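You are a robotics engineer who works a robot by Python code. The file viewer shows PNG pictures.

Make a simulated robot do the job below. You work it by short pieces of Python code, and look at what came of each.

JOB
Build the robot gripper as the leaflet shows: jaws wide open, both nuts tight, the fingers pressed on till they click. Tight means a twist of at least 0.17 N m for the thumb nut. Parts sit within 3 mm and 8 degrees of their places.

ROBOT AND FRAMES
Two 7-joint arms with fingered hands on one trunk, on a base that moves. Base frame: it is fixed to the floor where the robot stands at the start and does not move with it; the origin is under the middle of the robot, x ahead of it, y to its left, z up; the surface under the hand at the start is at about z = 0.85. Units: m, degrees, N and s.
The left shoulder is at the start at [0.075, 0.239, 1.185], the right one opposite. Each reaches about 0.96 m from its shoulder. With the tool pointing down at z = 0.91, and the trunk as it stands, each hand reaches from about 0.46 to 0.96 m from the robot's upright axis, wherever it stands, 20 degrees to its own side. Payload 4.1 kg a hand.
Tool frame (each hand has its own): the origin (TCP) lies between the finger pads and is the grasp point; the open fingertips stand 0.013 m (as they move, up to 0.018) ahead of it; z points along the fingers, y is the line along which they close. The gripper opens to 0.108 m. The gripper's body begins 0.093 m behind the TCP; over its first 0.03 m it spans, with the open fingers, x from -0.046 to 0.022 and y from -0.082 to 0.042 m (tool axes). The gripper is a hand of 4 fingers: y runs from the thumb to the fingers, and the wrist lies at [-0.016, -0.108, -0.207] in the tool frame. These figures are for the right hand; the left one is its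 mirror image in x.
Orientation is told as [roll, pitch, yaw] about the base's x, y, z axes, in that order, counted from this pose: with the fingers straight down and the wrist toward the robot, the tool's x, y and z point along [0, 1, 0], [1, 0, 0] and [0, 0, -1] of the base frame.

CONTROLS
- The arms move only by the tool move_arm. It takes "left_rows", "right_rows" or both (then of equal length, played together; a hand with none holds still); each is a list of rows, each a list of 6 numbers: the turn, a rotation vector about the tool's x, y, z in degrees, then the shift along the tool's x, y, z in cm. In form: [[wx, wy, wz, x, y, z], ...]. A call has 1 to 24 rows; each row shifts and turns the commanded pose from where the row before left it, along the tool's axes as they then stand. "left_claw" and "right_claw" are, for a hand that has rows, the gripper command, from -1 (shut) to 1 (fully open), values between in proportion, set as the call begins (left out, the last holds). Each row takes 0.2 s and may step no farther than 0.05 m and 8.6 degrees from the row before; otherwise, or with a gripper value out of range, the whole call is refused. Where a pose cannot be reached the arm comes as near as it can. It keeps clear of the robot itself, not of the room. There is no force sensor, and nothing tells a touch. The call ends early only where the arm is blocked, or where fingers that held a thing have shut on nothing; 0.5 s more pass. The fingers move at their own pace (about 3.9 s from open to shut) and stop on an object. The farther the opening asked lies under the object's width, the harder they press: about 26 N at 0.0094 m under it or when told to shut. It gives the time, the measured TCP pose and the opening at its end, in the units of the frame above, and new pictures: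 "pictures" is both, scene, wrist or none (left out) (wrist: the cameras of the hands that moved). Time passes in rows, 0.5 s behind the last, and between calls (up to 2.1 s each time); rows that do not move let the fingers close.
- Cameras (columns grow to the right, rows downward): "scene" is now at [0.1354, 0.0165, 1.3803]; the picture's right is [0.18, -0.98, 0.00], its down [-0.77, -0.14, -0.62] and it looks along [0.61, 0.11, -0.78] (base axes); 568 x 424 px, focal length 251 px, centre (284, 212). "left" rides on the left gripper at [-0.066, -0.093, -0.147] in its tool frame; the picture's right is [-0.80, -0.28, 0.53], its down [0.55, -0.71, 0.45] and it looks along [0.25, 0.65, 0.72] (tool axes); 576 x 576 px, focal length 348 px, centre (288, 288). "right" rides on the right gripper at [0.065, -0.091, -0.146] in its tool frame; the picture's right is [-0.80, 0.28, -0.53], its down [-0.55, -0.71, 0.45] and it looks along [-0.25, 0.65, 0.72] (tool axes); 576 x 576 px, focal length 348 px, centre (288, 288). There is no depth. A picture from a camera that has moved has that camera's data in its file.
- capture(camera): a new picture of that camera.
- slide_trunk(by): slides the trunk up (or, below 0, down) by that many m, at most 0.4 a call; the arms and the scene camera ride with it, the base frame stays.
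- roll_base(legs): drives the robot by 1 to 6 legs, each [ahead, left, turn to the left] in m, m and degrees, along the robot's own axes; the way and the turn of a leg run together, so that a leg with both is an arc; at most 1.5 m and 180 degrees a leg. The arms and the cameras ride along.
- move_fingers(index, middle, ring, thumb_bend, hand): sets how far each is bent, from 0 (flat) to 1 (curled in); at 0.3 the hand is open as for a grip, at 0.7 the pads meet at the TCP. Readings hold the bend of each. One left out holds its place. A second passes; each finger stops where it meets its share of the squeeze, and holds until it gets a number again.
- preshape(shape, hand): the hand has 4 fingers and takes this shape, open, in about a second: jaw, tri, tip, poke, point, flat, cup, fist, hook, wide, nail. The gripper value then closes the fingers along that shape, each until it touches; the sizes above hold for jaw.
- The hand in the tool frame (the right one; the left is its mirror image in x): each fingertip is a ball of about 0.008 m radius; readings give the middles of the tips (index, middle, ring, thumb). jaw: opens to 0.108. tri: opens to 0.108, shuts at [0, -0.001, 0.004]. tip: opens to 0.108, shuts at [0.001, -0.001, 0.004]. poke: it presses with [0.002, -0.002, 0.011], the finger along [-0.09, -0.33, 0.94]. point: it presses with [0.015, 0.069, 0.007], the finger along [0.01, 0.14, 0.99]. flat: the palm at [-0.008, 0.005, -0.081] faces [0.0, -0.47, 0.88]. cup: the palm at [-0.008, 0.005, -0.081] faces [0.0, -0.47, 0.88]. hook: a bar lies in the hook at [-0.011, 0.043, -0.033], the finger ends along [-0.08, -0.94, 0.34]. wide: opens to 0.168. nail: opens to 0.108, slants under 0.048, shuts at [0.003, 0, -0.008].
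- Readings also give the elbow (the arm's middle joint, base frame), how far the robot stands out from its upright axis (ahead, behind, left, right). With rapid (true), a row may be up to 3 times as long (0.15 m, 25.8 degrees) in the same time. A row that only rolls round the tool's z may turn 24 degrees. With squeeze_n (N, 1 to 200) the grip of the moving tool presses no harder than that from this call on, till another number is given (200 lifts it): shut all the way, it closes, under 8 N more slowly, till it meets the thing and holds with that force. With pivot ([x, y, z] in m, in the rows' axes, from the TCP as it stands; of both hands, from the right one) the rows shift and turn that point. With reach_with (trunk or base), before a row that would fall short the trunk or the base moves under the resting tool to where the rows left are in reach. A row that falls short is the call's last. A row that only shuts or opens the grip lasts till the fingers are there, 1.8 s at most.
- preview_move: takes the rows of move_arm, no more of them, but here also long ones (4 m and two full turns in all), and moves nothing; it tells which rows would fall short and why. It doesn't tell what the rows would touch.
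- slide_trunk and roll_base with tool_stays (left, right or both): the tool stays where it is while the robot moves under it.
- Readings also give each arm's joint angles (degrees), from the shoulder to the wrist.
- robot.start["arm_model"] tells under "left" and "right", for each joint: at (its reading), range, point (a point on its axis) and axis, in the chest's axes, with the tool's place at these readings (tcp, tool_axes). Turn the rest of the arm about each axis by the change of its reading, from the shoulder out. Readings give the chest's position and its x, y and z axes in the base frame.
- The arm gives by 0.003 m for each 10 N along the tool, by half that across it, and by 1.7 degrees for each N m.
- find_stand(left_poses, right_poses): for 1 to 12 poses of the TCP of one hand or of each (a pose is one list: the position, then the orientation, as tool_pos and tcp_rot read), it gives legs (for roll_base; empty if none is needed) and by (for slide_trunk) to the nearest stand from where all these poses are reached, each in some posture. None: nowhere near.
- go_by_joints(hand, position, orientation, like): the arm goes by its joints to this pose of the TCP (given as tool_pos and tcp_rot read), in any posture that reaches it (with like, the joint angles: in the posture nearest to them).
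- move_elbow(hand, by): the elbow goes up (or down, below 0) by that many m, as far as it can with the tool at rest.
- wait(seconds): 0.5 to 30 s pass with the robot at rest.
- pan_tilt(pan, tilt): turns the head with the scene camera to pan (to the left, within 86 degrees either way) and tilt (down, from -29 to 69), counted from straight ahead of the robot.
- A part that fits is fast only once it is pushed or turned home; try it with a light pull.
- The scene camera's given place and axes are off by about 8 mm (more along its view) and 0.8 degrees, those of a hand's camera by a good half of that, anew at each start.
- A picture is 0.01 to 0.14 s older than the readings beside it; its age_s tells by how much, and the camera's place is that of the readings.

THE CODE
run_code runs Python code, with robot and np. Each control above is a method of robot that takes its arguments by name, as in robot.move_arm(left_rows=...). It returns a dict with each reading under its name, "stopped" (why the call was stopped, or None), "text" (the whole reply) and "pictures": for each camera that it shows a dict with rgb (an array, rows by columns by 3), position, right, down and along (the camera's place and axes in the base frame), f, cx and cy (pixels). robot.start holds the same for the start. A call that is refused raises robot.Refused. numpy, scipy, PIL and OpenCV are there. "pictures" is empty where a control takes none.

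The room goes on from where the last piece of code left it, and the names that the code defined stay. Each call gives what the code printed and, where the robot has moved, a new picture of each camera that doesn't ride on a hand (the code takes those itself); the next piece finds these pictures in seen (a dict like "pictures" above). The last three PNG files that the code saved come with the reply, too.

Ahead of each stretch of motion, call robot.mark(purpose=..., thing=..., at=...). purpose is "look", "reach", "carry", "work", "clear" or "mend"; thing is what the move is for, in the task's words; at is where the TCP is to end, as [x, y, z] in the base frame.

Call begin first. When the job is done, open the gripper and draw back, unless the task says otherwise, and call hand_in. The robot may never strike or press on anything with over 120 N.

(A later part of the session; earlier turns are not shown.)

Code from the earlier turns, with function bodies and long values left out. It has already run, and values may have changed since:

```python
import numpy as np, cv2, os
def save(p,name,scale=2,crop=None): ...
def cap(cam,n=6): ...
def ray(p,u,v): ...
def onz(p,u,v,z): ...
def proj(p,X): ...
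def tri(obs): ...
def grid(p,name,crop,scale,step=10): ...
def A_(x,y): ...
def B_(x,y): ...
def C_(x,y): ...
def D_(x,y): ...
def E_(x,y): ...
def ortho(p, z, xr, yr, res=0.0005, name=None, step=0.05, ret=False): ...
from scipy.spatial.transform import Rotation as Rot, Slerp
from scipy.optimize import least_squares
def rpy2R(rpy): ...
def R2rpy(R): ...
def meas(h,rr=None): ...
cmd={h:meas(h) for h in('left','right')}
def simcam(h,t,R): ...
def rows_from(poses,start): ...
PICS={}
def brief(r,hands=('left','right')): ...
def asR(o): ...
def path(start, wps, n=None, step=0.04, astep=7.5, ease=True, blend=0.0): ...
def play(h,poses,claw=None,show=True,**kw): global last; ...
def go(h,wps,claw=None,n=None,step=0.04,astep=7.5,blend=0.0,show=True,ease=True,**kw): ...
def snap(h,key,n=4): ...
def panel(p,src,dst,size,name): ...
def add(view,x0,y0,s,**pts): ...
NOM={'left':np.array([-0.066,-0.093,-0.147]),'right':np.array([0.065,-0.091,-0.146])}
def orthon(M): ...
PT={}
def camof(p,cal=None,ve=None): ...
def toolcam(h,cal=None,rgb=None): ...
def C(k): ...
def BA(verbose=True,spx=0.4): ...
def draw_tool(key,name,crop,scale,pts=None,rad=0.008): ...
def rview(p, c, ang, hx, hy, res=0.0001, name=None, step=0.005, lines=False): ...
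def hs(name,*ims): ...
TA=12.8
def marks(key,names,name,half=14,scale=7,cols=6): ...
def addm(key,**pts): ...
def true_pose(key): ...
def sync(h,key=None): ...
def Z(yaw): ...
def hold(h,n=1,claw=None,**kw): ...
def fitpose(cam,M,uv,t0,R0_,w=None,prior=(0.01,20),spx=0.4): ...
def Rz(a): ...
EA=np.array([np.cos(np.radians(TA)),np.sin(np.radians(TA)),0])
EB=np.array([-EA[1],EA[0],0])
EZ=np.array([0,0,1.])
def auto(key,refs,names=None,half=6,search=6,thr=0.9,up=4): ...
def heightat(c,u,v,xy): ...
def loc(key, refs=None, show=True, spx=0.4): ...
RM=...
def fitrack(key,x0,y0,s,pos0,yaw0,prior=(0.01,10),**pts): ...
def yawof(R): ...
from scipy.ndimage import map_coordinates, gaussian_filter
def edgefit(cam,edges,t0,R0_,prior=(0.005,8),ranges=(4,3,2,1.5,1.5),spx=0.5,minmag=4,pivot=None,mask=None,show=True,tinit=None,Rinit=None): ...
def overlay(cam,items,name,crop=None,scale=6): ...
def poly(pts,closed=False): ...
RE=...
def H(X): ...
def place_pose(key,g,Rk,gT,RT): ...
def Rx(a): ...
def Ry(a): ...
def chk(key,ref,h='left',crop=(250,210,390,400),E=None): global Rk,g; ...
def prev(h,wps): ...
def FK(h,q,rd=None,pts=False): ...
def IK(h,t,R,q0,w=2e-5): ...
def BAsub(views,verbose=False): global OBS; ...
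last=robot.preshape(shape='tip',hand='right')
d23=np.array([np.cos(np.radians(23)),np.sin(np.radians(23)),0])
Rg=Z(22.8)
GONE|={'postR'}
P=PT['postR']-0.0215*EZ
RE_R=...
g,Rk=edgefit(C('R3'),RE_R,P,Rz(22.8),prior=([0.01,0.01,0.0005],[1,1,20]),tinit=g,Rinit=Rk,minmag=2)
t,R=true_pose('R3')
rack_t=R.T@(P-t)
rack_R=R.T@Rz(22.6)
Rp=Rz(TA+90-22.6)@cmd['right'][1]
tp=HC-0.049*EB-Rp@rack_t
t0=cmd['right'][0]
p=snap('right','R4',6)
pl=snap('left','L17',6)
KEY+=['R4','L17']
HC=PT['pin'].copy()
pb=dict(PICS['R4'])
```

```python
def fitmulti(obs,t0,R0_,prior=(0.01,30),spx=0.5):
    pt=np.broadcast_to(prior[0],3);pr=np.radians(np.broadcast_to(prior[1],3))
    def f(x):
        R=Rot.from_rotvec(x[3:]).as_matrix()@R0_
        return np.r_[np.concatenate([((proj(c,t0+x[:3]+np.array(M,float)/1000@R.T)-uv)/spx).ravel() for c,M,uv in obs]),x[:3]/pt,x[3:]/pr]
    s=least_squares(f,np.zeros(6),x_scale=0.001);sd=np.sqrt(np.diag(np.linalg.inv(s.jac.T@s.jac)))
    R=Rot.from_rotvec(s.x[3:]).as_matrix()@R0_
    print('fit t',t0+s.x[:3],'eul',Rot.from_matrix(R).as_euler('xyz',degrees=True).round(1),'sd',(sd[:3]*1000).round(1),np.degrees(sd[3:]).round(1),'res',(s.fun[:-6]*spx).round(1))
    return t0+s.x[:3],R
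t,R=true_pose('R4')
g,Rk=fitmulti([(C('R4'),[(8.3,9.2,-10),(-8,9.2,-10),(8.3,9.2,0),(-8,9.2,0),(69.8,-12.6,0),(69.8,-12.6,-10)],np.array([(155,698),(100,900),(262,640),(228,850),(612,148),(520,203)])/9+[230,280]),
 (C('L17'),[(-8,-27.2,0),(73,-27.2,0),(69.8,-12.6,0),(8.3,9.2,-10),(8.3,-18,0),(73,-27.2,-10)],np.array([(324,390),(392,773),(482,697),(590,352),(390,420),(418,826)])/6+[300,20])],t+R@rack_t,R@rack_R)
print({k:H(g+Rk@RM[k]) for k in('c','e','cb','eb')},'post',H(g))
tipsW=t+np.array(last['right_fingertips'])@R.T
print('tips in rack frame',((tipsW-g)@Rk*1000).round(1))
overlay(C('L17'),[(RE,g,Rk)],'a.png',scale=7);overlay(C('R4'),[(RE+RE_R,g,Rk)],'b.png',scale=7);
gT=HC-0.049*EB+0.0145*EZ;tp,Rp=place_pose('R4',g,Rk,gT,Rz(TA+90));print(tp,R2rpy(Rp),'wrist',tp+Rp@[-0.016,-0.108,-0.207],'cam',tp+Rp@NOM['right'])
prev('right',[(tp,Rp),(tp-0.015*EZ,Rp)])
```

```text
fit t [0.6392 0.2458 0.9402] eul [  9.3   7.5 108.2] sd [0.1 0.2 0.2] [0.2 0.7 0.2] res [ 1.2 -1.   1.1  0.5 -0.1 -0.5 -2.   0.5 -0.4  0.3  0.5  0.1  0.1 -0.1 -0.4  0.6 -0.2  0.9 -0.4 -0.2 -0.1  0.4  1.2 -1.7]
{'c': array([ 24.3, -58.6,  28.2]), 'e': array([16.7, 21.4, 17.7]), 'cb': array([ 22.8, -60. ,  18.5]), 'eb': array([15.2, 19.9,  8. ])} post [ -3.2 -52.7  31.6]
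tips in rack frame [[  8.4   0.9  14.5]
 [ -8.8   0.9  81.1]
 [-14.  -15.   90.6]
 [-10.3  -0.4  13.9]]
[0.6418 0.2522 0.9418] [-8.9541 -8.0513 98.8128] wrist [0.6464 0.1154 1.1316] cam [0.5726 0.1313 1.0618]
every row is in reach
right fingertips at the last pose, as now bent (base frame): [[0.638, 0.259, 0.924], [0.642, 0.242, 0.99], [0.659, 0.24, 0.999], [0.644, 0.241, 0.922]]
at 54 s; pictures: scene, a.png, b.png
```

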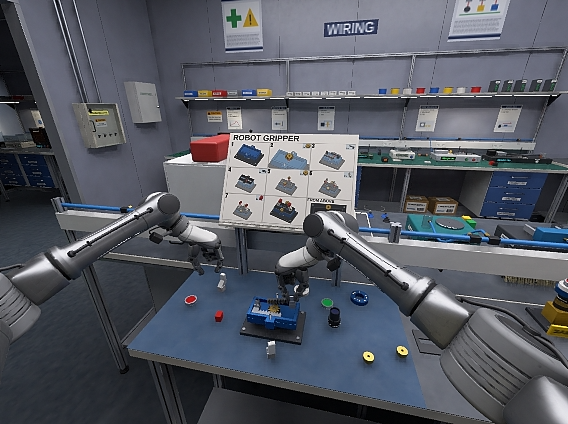

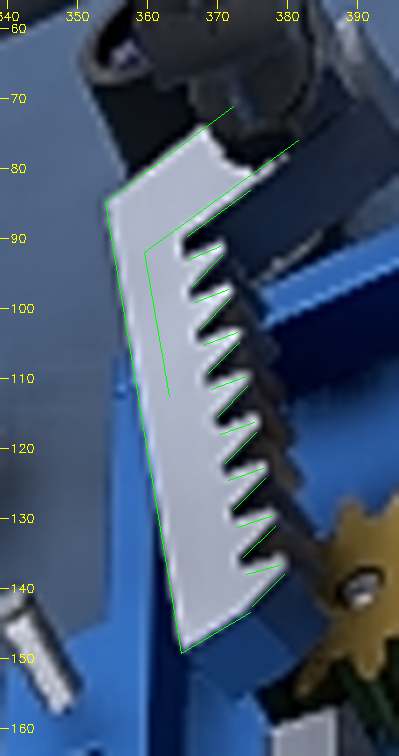

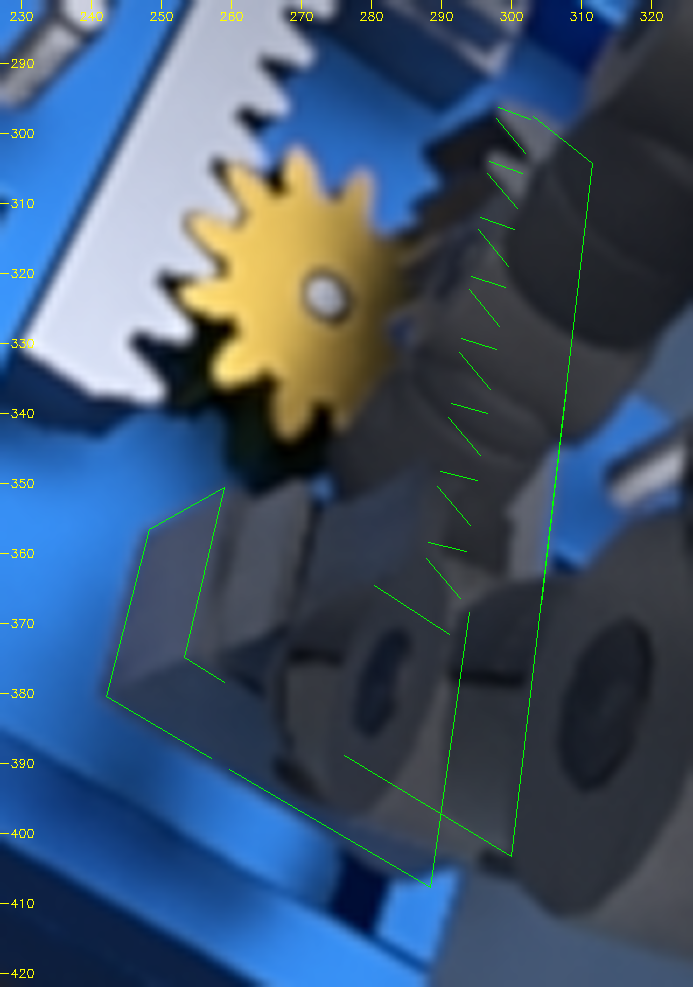

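```python
def edgefit2(views,t0,R0_,prior=(0.005,8),ranges=(3,2,1.5,1.5),spx=0.5,minmag=3,show=True):
    pt=np.broadcast_to(prior[0],3);pr=np.radians(np.broadcast_to(prior[1],3));t0=np.array(t0,float)
    pose=lambda x:(t0+x[:3],Rot.from_rotvec(x[3:]).as_matrix()@R0_)
    V=[]
    for cam,edges in views:
        im=np.stack([gaussian_filter(cam['rgb'][...,k].astype(float),0.6) for k in range(3)]);P=[];D=[]
        for a,b in edges:
            a=np.array(a,float);b=np.array(b,float);L=np.linalg.norm(proj(cam,t0+R0_@a)-proj(cam,t0+R0_@b));n=max(1,int(L/1.5))
            for s in (np.arange(n)+0.5)/n:
                if n>4 and (s*L<1 or (1-s)*L<1): continue
                P.append(a+(b-a)*s);D.append((b-a)/np.linalg.norm(b-a))
        V.append((cam,im,np.array(P),np.array(D)))
    x=np.zeros(6)
    for rg in ranges:
        t,R=pose(x);T=[]
        for cam,im,P,D in V:
            uv=proj(cam,t+P@R.T);d=proj(cam,t+(P+D*1e-4)@R.T)-uv;d/=np.linalg.norm(d,axis=1)[:,None];N=np.c_[-d[:,1],d[:,0]]
            ss=np.arange(-rg,rg+0.01,0.1);Q=uv[:,None]+ss[None,:,None]*N[:,None]-0.5
            smp=lambda Q:np.stack([map_coordinates(im[k],[Q[...,1],Q[...,0]],order=3,mode='nearest') for k in range(3)],-1)
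            G=np.linalg.norm(smp(Q+0.5*N[:,None])-smp(Q-0.5*N[:,None]),axis=-1)
            j=(G*np.exp(-0.5*(ss/rg)**2)[None]).argmax(1) if rg>2 else G.argmax(1)
            ok=(G[np.arange(len(j)),j]>minmag)&(j>0)&(j<len(ss)-1);T.append((cam,P[ok],(uv+ss[j][:,None]*N)[ok],N[ok]))
        def f(x):
            t,R=pose(x);e=np.concatenate([((proj(cam,t+P@R.T)-tg)*N).sum(1) for cam,P,tg,N in T])/spx
            return np.r_[np.sign(e)*np.sqrt(np.log1p(e*e)),x[:3]/pt,x[3:]/pr]
        s=least_squares(f,x,x_scale=0.001);x=s.x
    t,R=pose(x);sd=np.sqrt(np.diag(np.linalg.inv(s.jac.T@s.jac)))
    if show: print('edgefit',t,Rot.from_matrix(R).as_euler('xyz',degrees=True).round(2),'sd',(sd[:3]*1000).round(2),np.degrees(sd[3:]).round(2),'n',[(len(a[1]),len(b[2])) for a,b in zip(T,V)],'med',np.median(np.abs(s.fun[:-6])*spx).round(2))
    return t,R
E_R=poly([(8.3,9.2,-1),(8.3,9.2,-10),(-8,9.2,-10),(-8,-20,-10)])+poly([(70.4,-12.6,0),(70.4,-12.6,-10)])+poly([(21,-27.2,0),(31,-27.2,0)])
E_L=poly([(73,-18,0),(73,-27.2,0),(-8,-27.2,0),(-8,-14,0)])+poly([(8.3,-17,0),(8.3,-10,0)])+poly([(8.3,9.2,-1),(8.3,9.2,-10),(8.3,2,-10)])+RE[6:]
g,Rk=edgefit2([(C('R4'),E_R),(C('L17'),E_L)],g,Rk,ranges=(2,1.5,1.5))
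t,R=true_pose('R4');rack_t2=R.T@(g-t);rack_R2=R.T@Rk
hs('c.png',rview(C('R4'),HC,TA,0.045,0.075))
gT=HC-0.049*EB+0.0145*EZ;tp,Rp=place_pose('R4',g,Rk,gT,Rz(TA+90))
sync('right','R4')
go('right',[((cmd['right'][0]+tp)/2,Rp),(tp,Rp)],n=4,ease=False,step=0.006,astep=4)
def chk2(kr,kl,rr,rl,ER=None,EL=None):
    global g,Rk,rack_t2,rack_R2
    ER=ER or E_R;EL=EL or E_L
    snap('right',kr,4);snap('left',kl,4);t,R=loc(kr,rr);loc(kl,rl)
    g,Rk=edgefit2([(C(kr),ER),(C(kl),EL)],t+R@rack_t2,R@rack_R2,ranges=(3,2,1.5,1.5))
    print('change in hand',((R.T@(g-t)-rack_t2)*1000).round(1),Rot.from_matrix((R@rack_R2).T@Rk).as_rotvec(degrees=True).round(1))
    print({k:H(g+Rk@RM[k]) for k in('c','e','cb','eb')},'post',H(g))
    overlay(C(kl),[(EL,g,Rk)],'a.png',(330,60,450,200),8);overlay(C(kr),[(ER,g,Rk)],'b.png',(200,260,340,430),6)
chk2('R5','L18',['R4'],['L17'])
```

```text
edgefit [0.6388 0.2452 0.9398] [  7.57   6.97 108.04] sd [0.09 0.06 0.14] [0.22 0.51 0.15] n [(57, 57), (120, 120)] med 0.19
sync right [ 0.1 -0.9  1. ] [ -0.3    0.12 103.03]
t=55.6 stopped=None
 right pos [0.6421, 0.2543, 0.9404] rot [-7.2, -7.8, 98.7] gap 0.0032 q [73.9, 5.4, -52.9, 70.2, 80.4, -61.1, -33.0] err(mm) [-0.6  1.3 -1.8]
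   tips [[0.002, 0.0073, 0.0043], [-0.009, -0.0021, -0.0628], [-0.0266, -0.0048, -0.0701], [-0.0001, -0.0129, 0.003]] elbow [0.4534, -0.1635, 1.0891]
 chest [0.0049, 0.0031, 1.1847]
R5 {'boltNL': (0.3, -0.6, 0.94), 'boltNR': (0.8, -2.5, 0.96), 'red': (-0.2, -0.5, 0.99), 'hFR': (-0.3, -2.8, 0.95), 'hNR': (0.3, -2.3, 0.99), 'iFR': (-0.7, -2.7, 0.99), 'padLa': (-0.6, -1.1, 0.99), 'padLb': (-0.2, -0.8, 1.0), 'padLc': (-0.3, -1.1, 0.98), 'padLd': (-0.6, -1.1, 0.96), 'washer': (-3.0, -2.5, 0.92)}
dropped ['washer']
R5 pose [0.6429 0.2542 0.942 ] [-7.04 -7.65 98.65] minus cmd [ 0.2  1.2 -0.2] n 10 max 1.2
L18 {'boltNL': (1.6, -0.7, 0.97), 'boltFL': (1.1, -0.6, 0.98), 'hNL': (1.5, -0.8, 0.98), 'iFL': (1.3, -0.8, 0.98), 'iNR': (1.4, -0.6, 0.97), 'padLa': (1.2, -0.6, 1.0), 'green': (0.8, -0.2, 0.98), 'washer': (1.0, -0.5, 0.99), 'ring': (1.1, -0.4, 0.98), 'studN': (1.4, -1.0, 0.93), 'studF': (1.3, -0.6, 0.93), 'hNR': (1.4, -0.7, 0.94), 'hFL': (1.2, -0.8, 0.99), 'boltNR': (1.4, -0.8, 0.97)}
L18 pose [0.6256 0.5102 0.9758] [  0.35  -0.3  -49.92] minus cmd [0.6 0.2 0.8] n 14 max 0.5
edgefit [0.6414 0.251  0.9231] [  0.73  -0.19 102.68] sd [0.08 0.08 0.15] [0.2  0.54 0.15] n [(55, 57), (105, 108)] med 0.19
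change in hand [ 0.2 -0.2 -0.2] [ 0.5  0.1 -0.1]
{'c': array([ 27.3, -56.1,  14.1]), 'e': array([27.5, 24.9, 14.3]), 'cb': array([ 27.2, -56.1,   4.1]), 'eb': array([27.3, 24.9,  4.3])} post [  0.1 -48.   14.4]
at 56 s; pictures: scene, c.png, a.png, b.png
```

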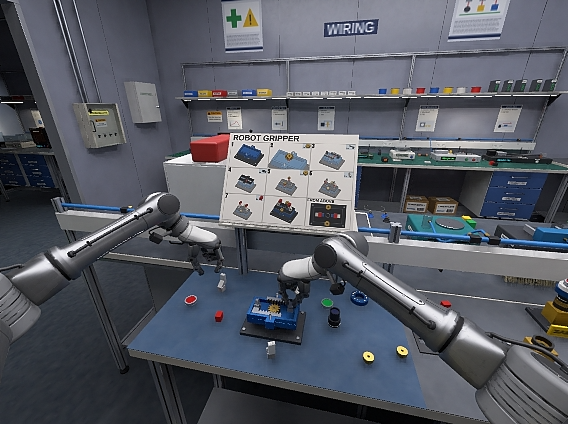

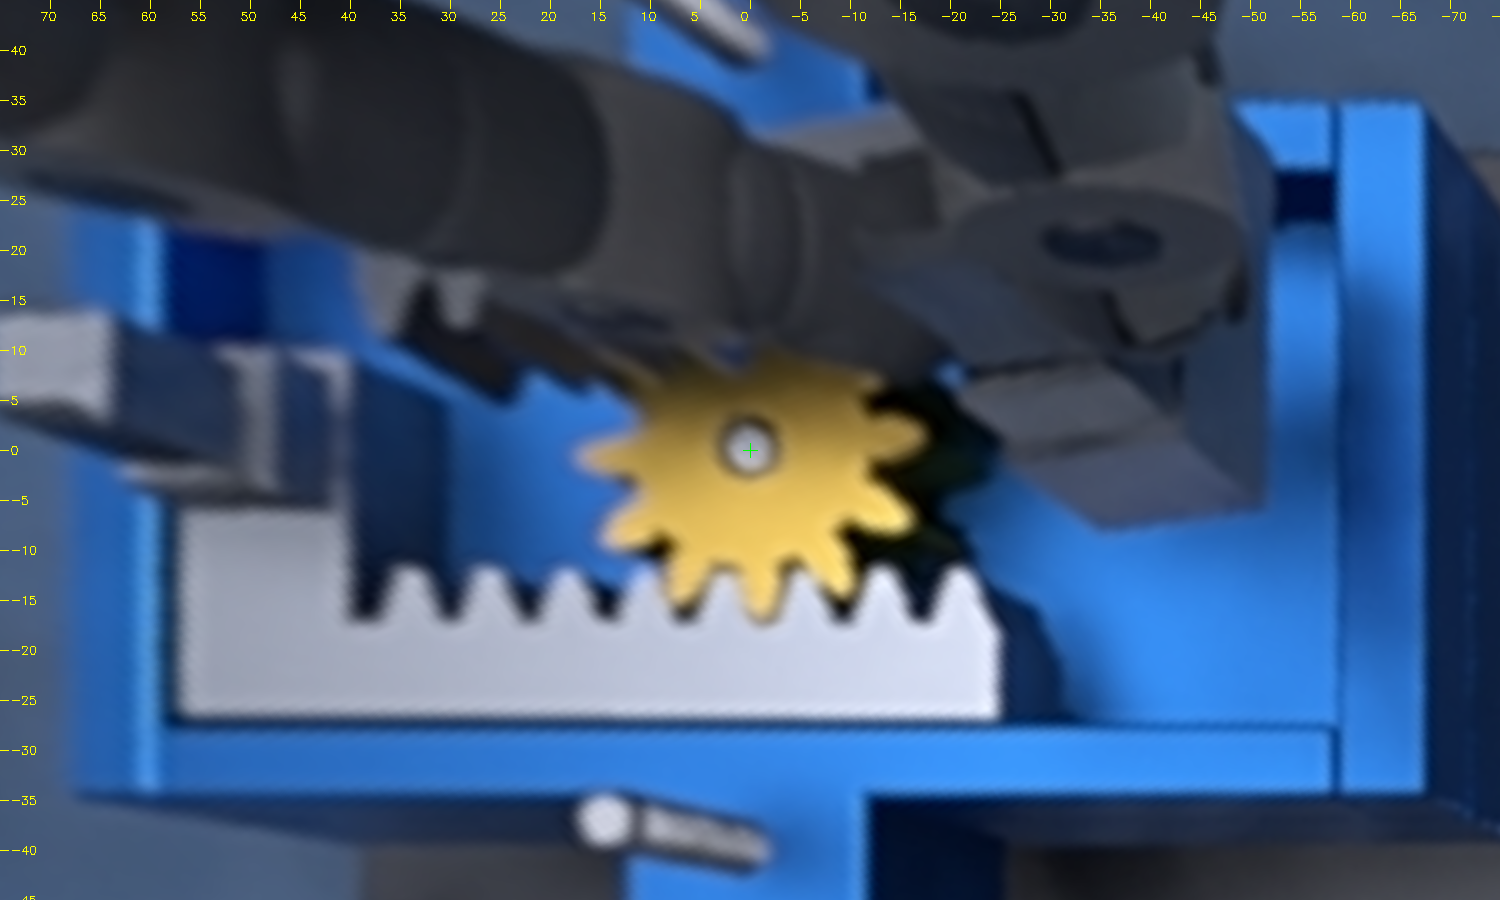

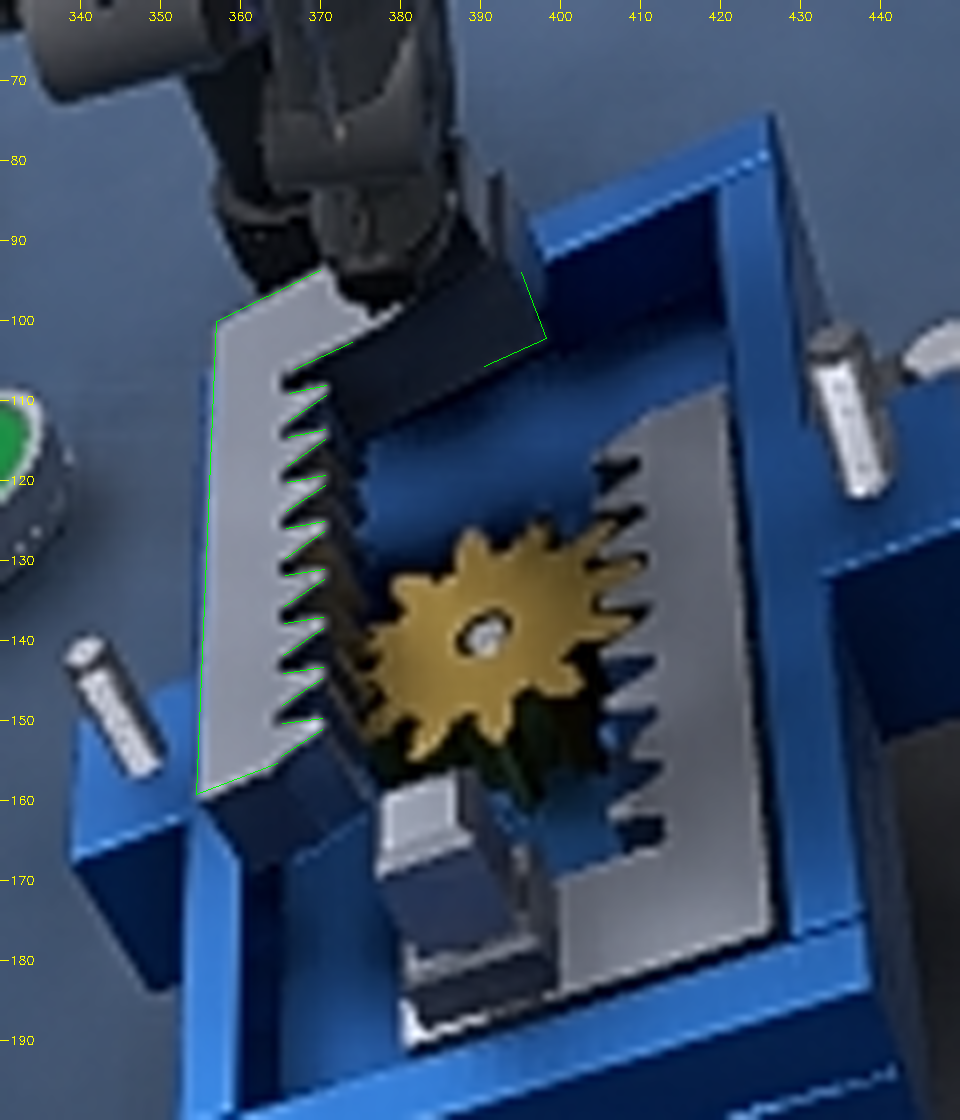

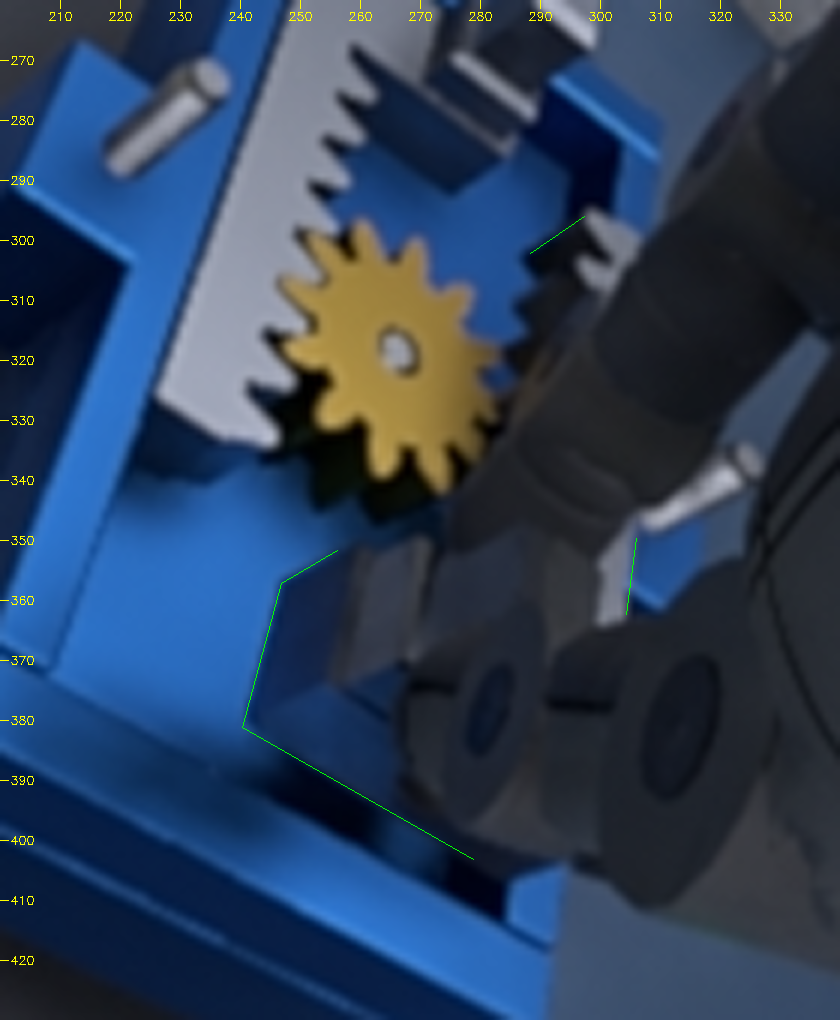

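```python
t,R=cmd['right'];t1=t-0.0009*EB-0.0002*EA-0.0025*EZ
go('right',[(t1,R),(t1-0.0055*EZ,R)],step=0.0028,ease=False)
E_R2=poly([(8.3,9.2,-1),(8.3,9.2,-10),(-2,9.2,-10)])+poly([(70.4,-12.6,0),(70.4,-12.6,-10)])+poly([(21,-27.2,0),(31,-27.2,0)])
chk2('R6','L19',['R5'],['L18'],ER=E_R2)
```

```text
t=56.8 stopped=None
 right pos [0.6438, 0.2544, 0.9331] rot [-7.2, -7.8, 98.7] gap 0.0032 q [73.2, 5.4, -53.1, 70.1, 80.1, -60.7, -33.4] err(mm) [ 1.1  2.3 -1.1]
   tips [[0.002, 0.0073, 0.0043], [-0.009, -0.0021, -0.0628], [-0.0266, -0.0048, -0.0701], [-0.0001, -0.0129, 0.003]] elbow [0.4524, -0.1663, 1.0837]
 chest [0.0049, 0.003, 1.1847]
R6 {'boltNL': (0.1, 0.0, 0.99), 'boltNR': (0.3, 0.4, 0.98), 'red': (-0.0, -0.2, 0.99), 'hFR': (0.5, 0.3, 0.99), 'hNR': (0.4, 0.4, 1.0), 'padLa': (0.3, -0.0, 1.0), 'padLb': (0.2, -0.1, 1.0), 'padLc': (0.2, 0.1, 0.99), 'padLd': (0.3, -0.0, 1.0)}
R6 pose [0.6424 0.2527 0.9337] [-7.03 -7.68 98.64] minus cmd [-0.2  0.6 -0.5] n 9 max 1.3
L19 {'boltNL': (1.4, -0.5, 0.99), 'boltFL': (1.1, -0.5, 0.99), 'hNL': (1.4, -0.6, 0.99), 'iFL': (1.2, -0.6, 0.99), 'iNR': (1.4, -0.7, 0.99), 'padLa': (1.2, -0.5, 1.0), 'green': (1.2, -0.5, 0.99), 'washer': (0.9, -0.3, 0.99), 'ring': (1.2, -0.5, 0.99), 'studN': (1.6, -0.7, 0.98), 'studF': (1.2, -0.6, 0.97), 'hNR': (1.3, -0.7, 0.94), 'hFL': (1.2, -0.5, 1.0), 'boltNR': (1.4, -0.5, 0.99)}
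L19 pose [0.6256 0.5102 0.9759] [  0.36  -0.3  -49.91] minus cmd [0.6 0.2 0.9] n 14 max 0.6
edgefit [0.6411 0.25   0.9143] [ -0.06  -0.19 102.62] sd [0.11 0.14 0.22] [0.22 0.68 0.14] n [(24, 24), (102, 106)] med 0.12
change in hand [0.1 0.1 0.4] [-0.3  0.1 -0.2]
{'c': array([ 26.7, -57.1,   5.6]), 'e': array([27. , 23.9,  5.9]), 'cb': array([ 26.7, -57. ,  -4.4]), 'eb': array([27. , 24. , -4.1])} post [ -0.4 -49.    5.6]
at 57 s; pictures: scene, a.png, b.png
```

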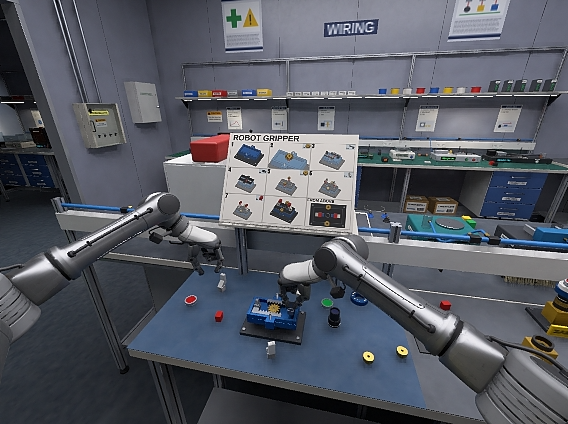

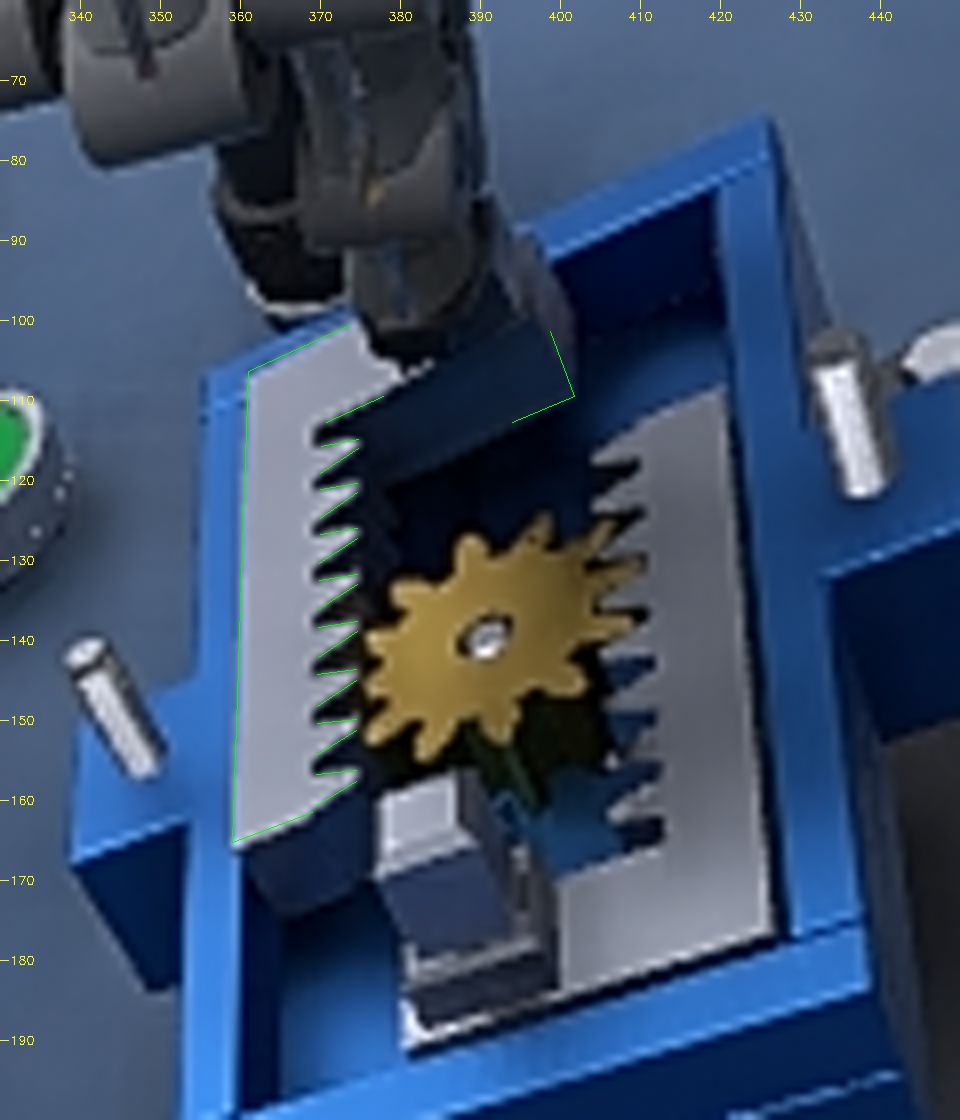

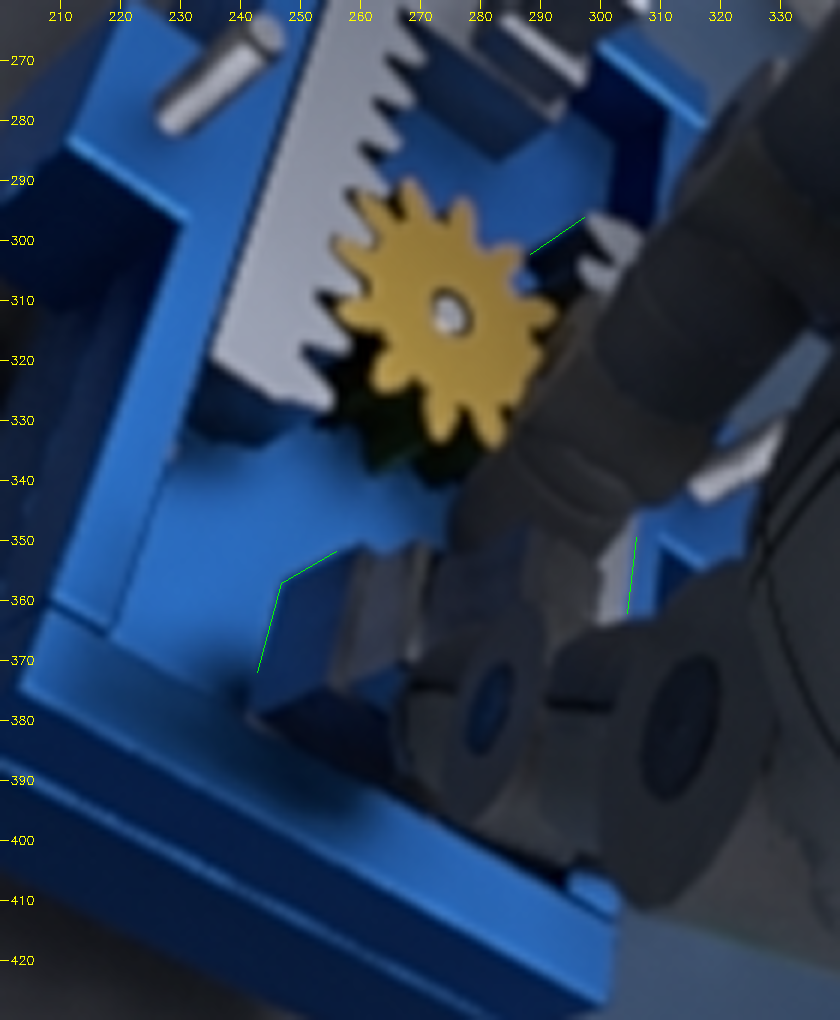

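```python
t,R=cmd['right']
go('right',[(t-0.003*EZ-0.0005*EB,R),(t-0.0048*EZ-0.0018*EB+0.0002*EA,R),(t-0.0056*EZ-0.0019*EB+0.0002*EA,R)],step=0.002,ease=False)
E_L2=poly([(73,-18,0),(73,-27.2,0),(-8,-27.2,0),(-8,-14,0)])+poly([(8.3,-17,0),(8.3,-10,0)])+RE[6:]
chk2('R7','L20',['R6'],['L19'],ER=E_R2[:2]+E_R2[3:],EL=E_L2)
hs('c.png',rview(C('L20'),HC,TA,0.045,0.075))
```

```text
t=58.0 stopped=None
 right pos [0.6417, 0.2514, 0.9265] rot [-7.2, -7.8, 98.7] gap 0.0035 q [72.7, 5.4, -53.3, 70.1, 80.0, -60.5, -33.8] err(mm) [-1.6  1.1 -2.1]
   tips [[0.0025, 0.0067, 0.0035], [-0.009, -0.0021, -0.0628], [-0.0266, -0.0048, -0.0701], [-0.0001, -0.0129, 0.003]] elbow [0.4505, -0.1669, 1.082]
 chest [0.0048, 0.003, 1.1847]
R7 {'boltNL': (-0.6, -1.2, 0.98), 'boltNR': (-0.6, -2.7, 0.98), 'red': (0.0, -1.0, 0.99), 'hFR': (-0.6, -2.6, 0.99), 'hNR': (-1.1, -3.0, 1.0), 'padLa': (-0.4, -1.3, 1.0), 'padLb': (-0.2, -1.2, 1.0), 'padLc': (-0.2, -1.3, 0.98), 'padLd': (-0.3, -1.2, 0.99)}
R7 pose [0.6423 0.2512 0.9291] [-7.22 -7.64 98.61] minus cmd [-1.   0.9  0.4] n 9 max 1.1
L20 {'boltNL': (1.5, -0.3, 0.99), 'boltFL': (1.1, -0.3, 0.99), 'hNL': (1.4, -0.5, 0.99), 'iFL': (1.3, -0.4, 0.99), 'iNR': (1.4, -0.6, 0.99), 'padLa': (1.3, -0.2, 1.0), 'green': (1.1, -0.2, 0.98), 'washer': (1.2, -0.5, 1.0), 'ring': (1.0, -0.3, 0.98), 'studN': (1.5, -0.5, 0.98), 'studF': (1.2, -0.4, 0.96), 'hNR': (1.4, -0.5, 0.97), 'hFL': (1.3, -0.4, 1.0), 'boltNR': (1.4, -0.5, 0.99)}
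L20 pose [0.6255 0.5101 0.9759] [  0.36  -0.3  -49.92] minus cmd [0.5 0.1 0.9] n 14 max 0.5
edgefit [0.6415 0.2485 0.9094] [  0.03  -0.67 102.74] sd [0.11 0.18 0.27] [0.3  0.86 0.22] n [(18, 19), (96, 99)] med 0.15
change in hand [-0.4  0.1  0.6] [-0.  -0.4  0. ]
{'c': array([ 26.8, -58.5,   0.7]), 'e': array([26.9, 22.5,  1.6]), 'cb': array([ 26.8, -58.4,  -9.3]), 'eb': array([26.9, 22.6, -8.4])} post [ -0.4 -50.5   0.8]
at 58 s; pictures: scene, a.png, b.png, c.png
```

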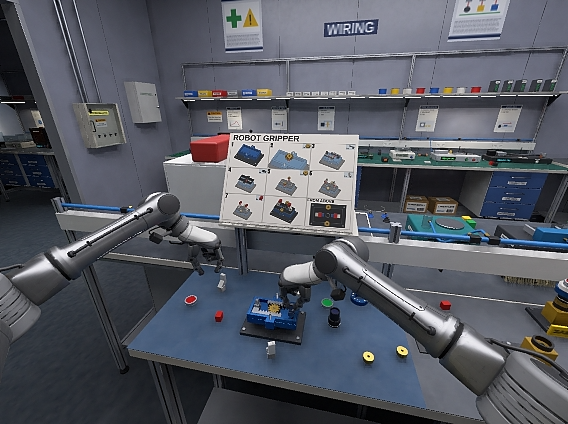

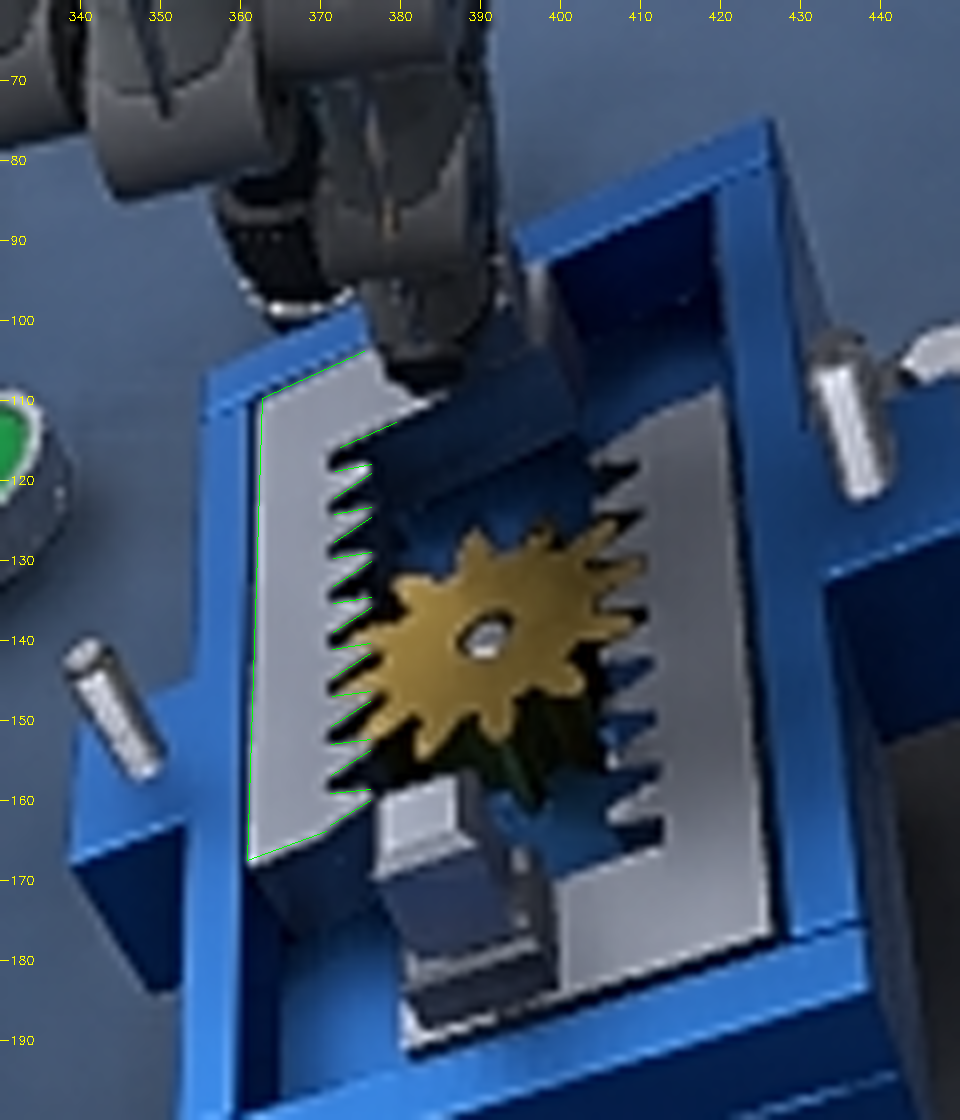

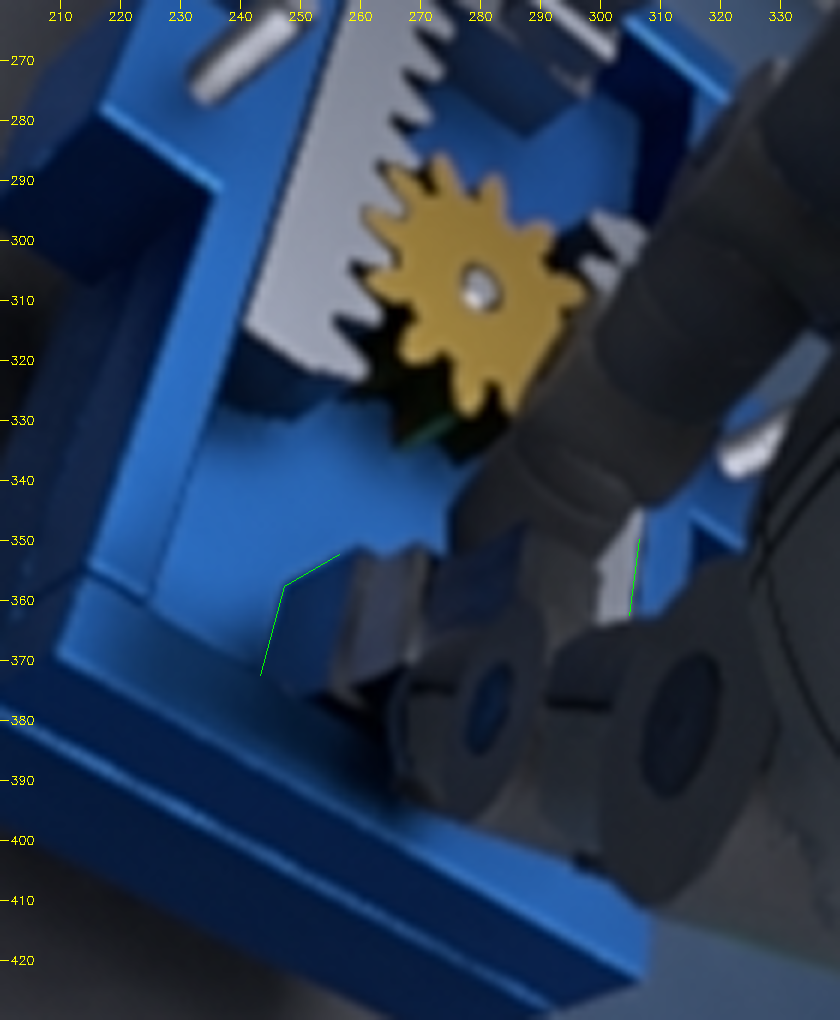

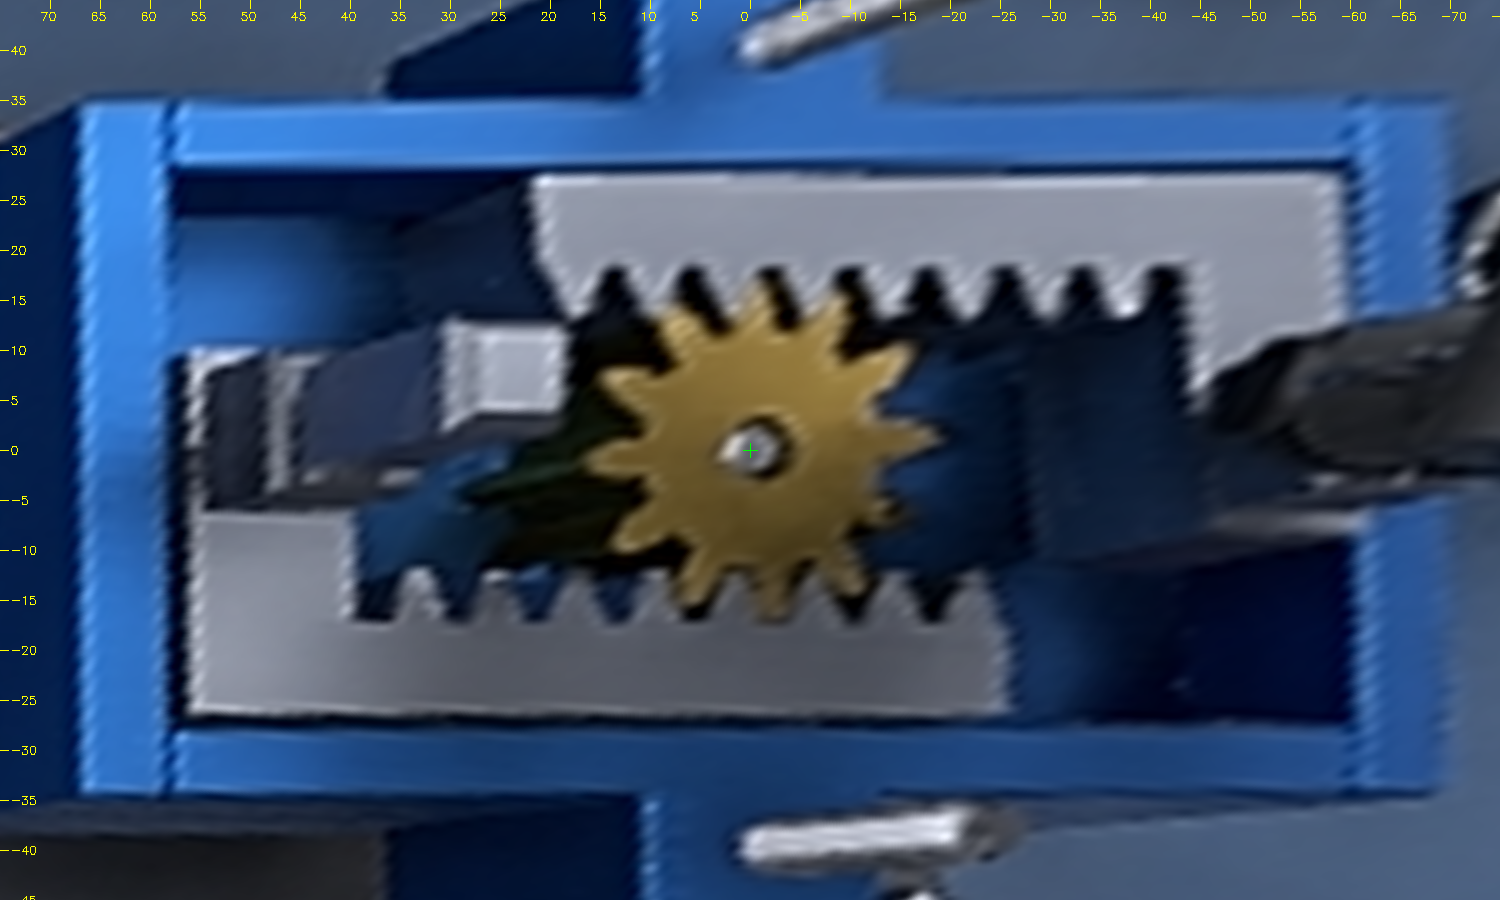

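```python
t,R=cmd['right']
robot.mark(purpose='clear',thing='right rack',at=[0.65,0.22,0.972])
play('right',[(t,R)]*3,claw=-0.5)
go('right',[(t+0.03*EZ,R),((0.65,0.22,0.972),Z(92))],step=0.02,blend=0.6)
p=snap('right','R8',4);loc('R8',['R4'])
K=PT['knob'].copy()
robot.mark(purpose='reach',thing='cover, by its knob',at=[float(K[0]),float(K[1]),0.867])
last=robot.preshape(shape='tri',hand='right')
go('right',[((0.69,0.03,0.972),Z(68)),((K[0]-0.008,K[1]+0.02,0.945),Z(52)),((K[0],K[1],0.90),Z(50))],claw=-0.25,step=0.04,blend=1.0)
p=snap('right','R9',6);loc('R9',['R2','R1'])
pb=dict(p);pb['rgb']=np.clip(pb['rgb']*1.4,0,255).astype(np.uint8);save(pb,'a.png',2)
marks('R9',[k for k in PT if k not in GONE],'b.png')
hs('c.png',rview(C('R8'),HC+0.0008*EZ,TA,0.045,0.075))
```

```text
t=60.0 stopped=None
 right pos [0.6438, 0.2521, 0.9278] rot [-7.2, -7.8, 98.7] gap 0.0273 q [72.7, 5.3, -53.2, 69.8, 80.1, -60.4, -34.0] err(mm) [ 0.5  1.8 -0.8]
   tips [[-0.0001, 0.0211, 0.0046], [-0.0089, -0.0045, -0.0509], [-0.0266, -0.0078, -0.0594], [-0.0008, -0.0215, 0.0034]] elbow [0.4503, -0.1639, 1.0837]
 chest [0.0047, 0.0029, 1.1847]
t=61.4 stopped=None
 right pos [0.6502, 0.2218, 0.9702] rot [-0.2, -0.3, 92.1] gap 0.0273 q [78.9, 6.9, -52.2, 67.7, 82.8, -70.1, -24.1] err(mm) [ 0.2  1.8 -1.8]
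   tips [[-0.0001, 0.0211, 0.0046], [-0.0097, -0.004, -0.0512], [-0.0266, -0.0078, -0.0594], [-0.0008, -0.0215, 0.0034]] elbow [0.4618, -0.1603, 1.1235]
 chest [0.0047, 0.0029, 1.1847]
R8 {'studN': (-0.2, -1.3, 0.95), 'boltNL': (0.0, -0.7, 0.98), 'boltNR': (-0.1, -0.4, 0.99), 'red': (-0.1, -0.6, 0.99), 'hNR': (-0.1, -0.6, 0.99), 'hNL': (-0.1, -1.1, 0.99), 'iNR': (0.0, -0.8, 0.96), 'padLa': (-0.2, -0.8, 1.0), 'padLb': (-0.1, -0.7, 1.0), 'padLc': (-0.1, -0.9, 0.99), 'padLd': (-0.4, -0.8, 0.99)}
R8 pose [0.6497 0.2209 0.9728] [-0.25 -0.14 92.08] minus cmd [-0.3  0.9  0.8] n 11 max 1.0
t=65.3 stopped=None
 right pos [0.7514, -0.1333, 0.8959] rot [0.2, -0.1, 50.1] gap 0.0390 q [56.7, 39.9, -46.6, 86.7, 68.6, -63.1, -2.1] err(mm) [ 0.3  1.8 -4.1]
   tips [[0.0085, 0.0281, 0.0039], [-0.0091, 0.0279, 0.0036], [-0.0266, -0.0078, -0.0594], [-0.0017, -0.0282, 0.0031]] elbow [0.4034, -0.4119, 1.0603]
 chest [0.0055, 0.0012, 1.1848]
R9 {'sl1': (0.8, -0.9, 0.95), 'sl2': (2.3, -2.2, 0.92), 'nut2': (2.3, -1.5, 0.99), 'holeF': (1.2, -1.5, 0.98), 'cvNL': (2.0, -1.8, 0.98), 'cvNR': (1.7, -2.4, 0.97), 'cvFL': (1.3, -1.3, 0.97), 'sl4': (1.4, -2.2, 0.96)}
R9 pose [ 0.7516 -0.1344  0.8974] [ 0.2   0.   50.04] minus cmd [ 0.5  0.7 -2.6] n 8 max 0.9
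at 65 s; pictures: scene, a.png, b.png, c.png
```

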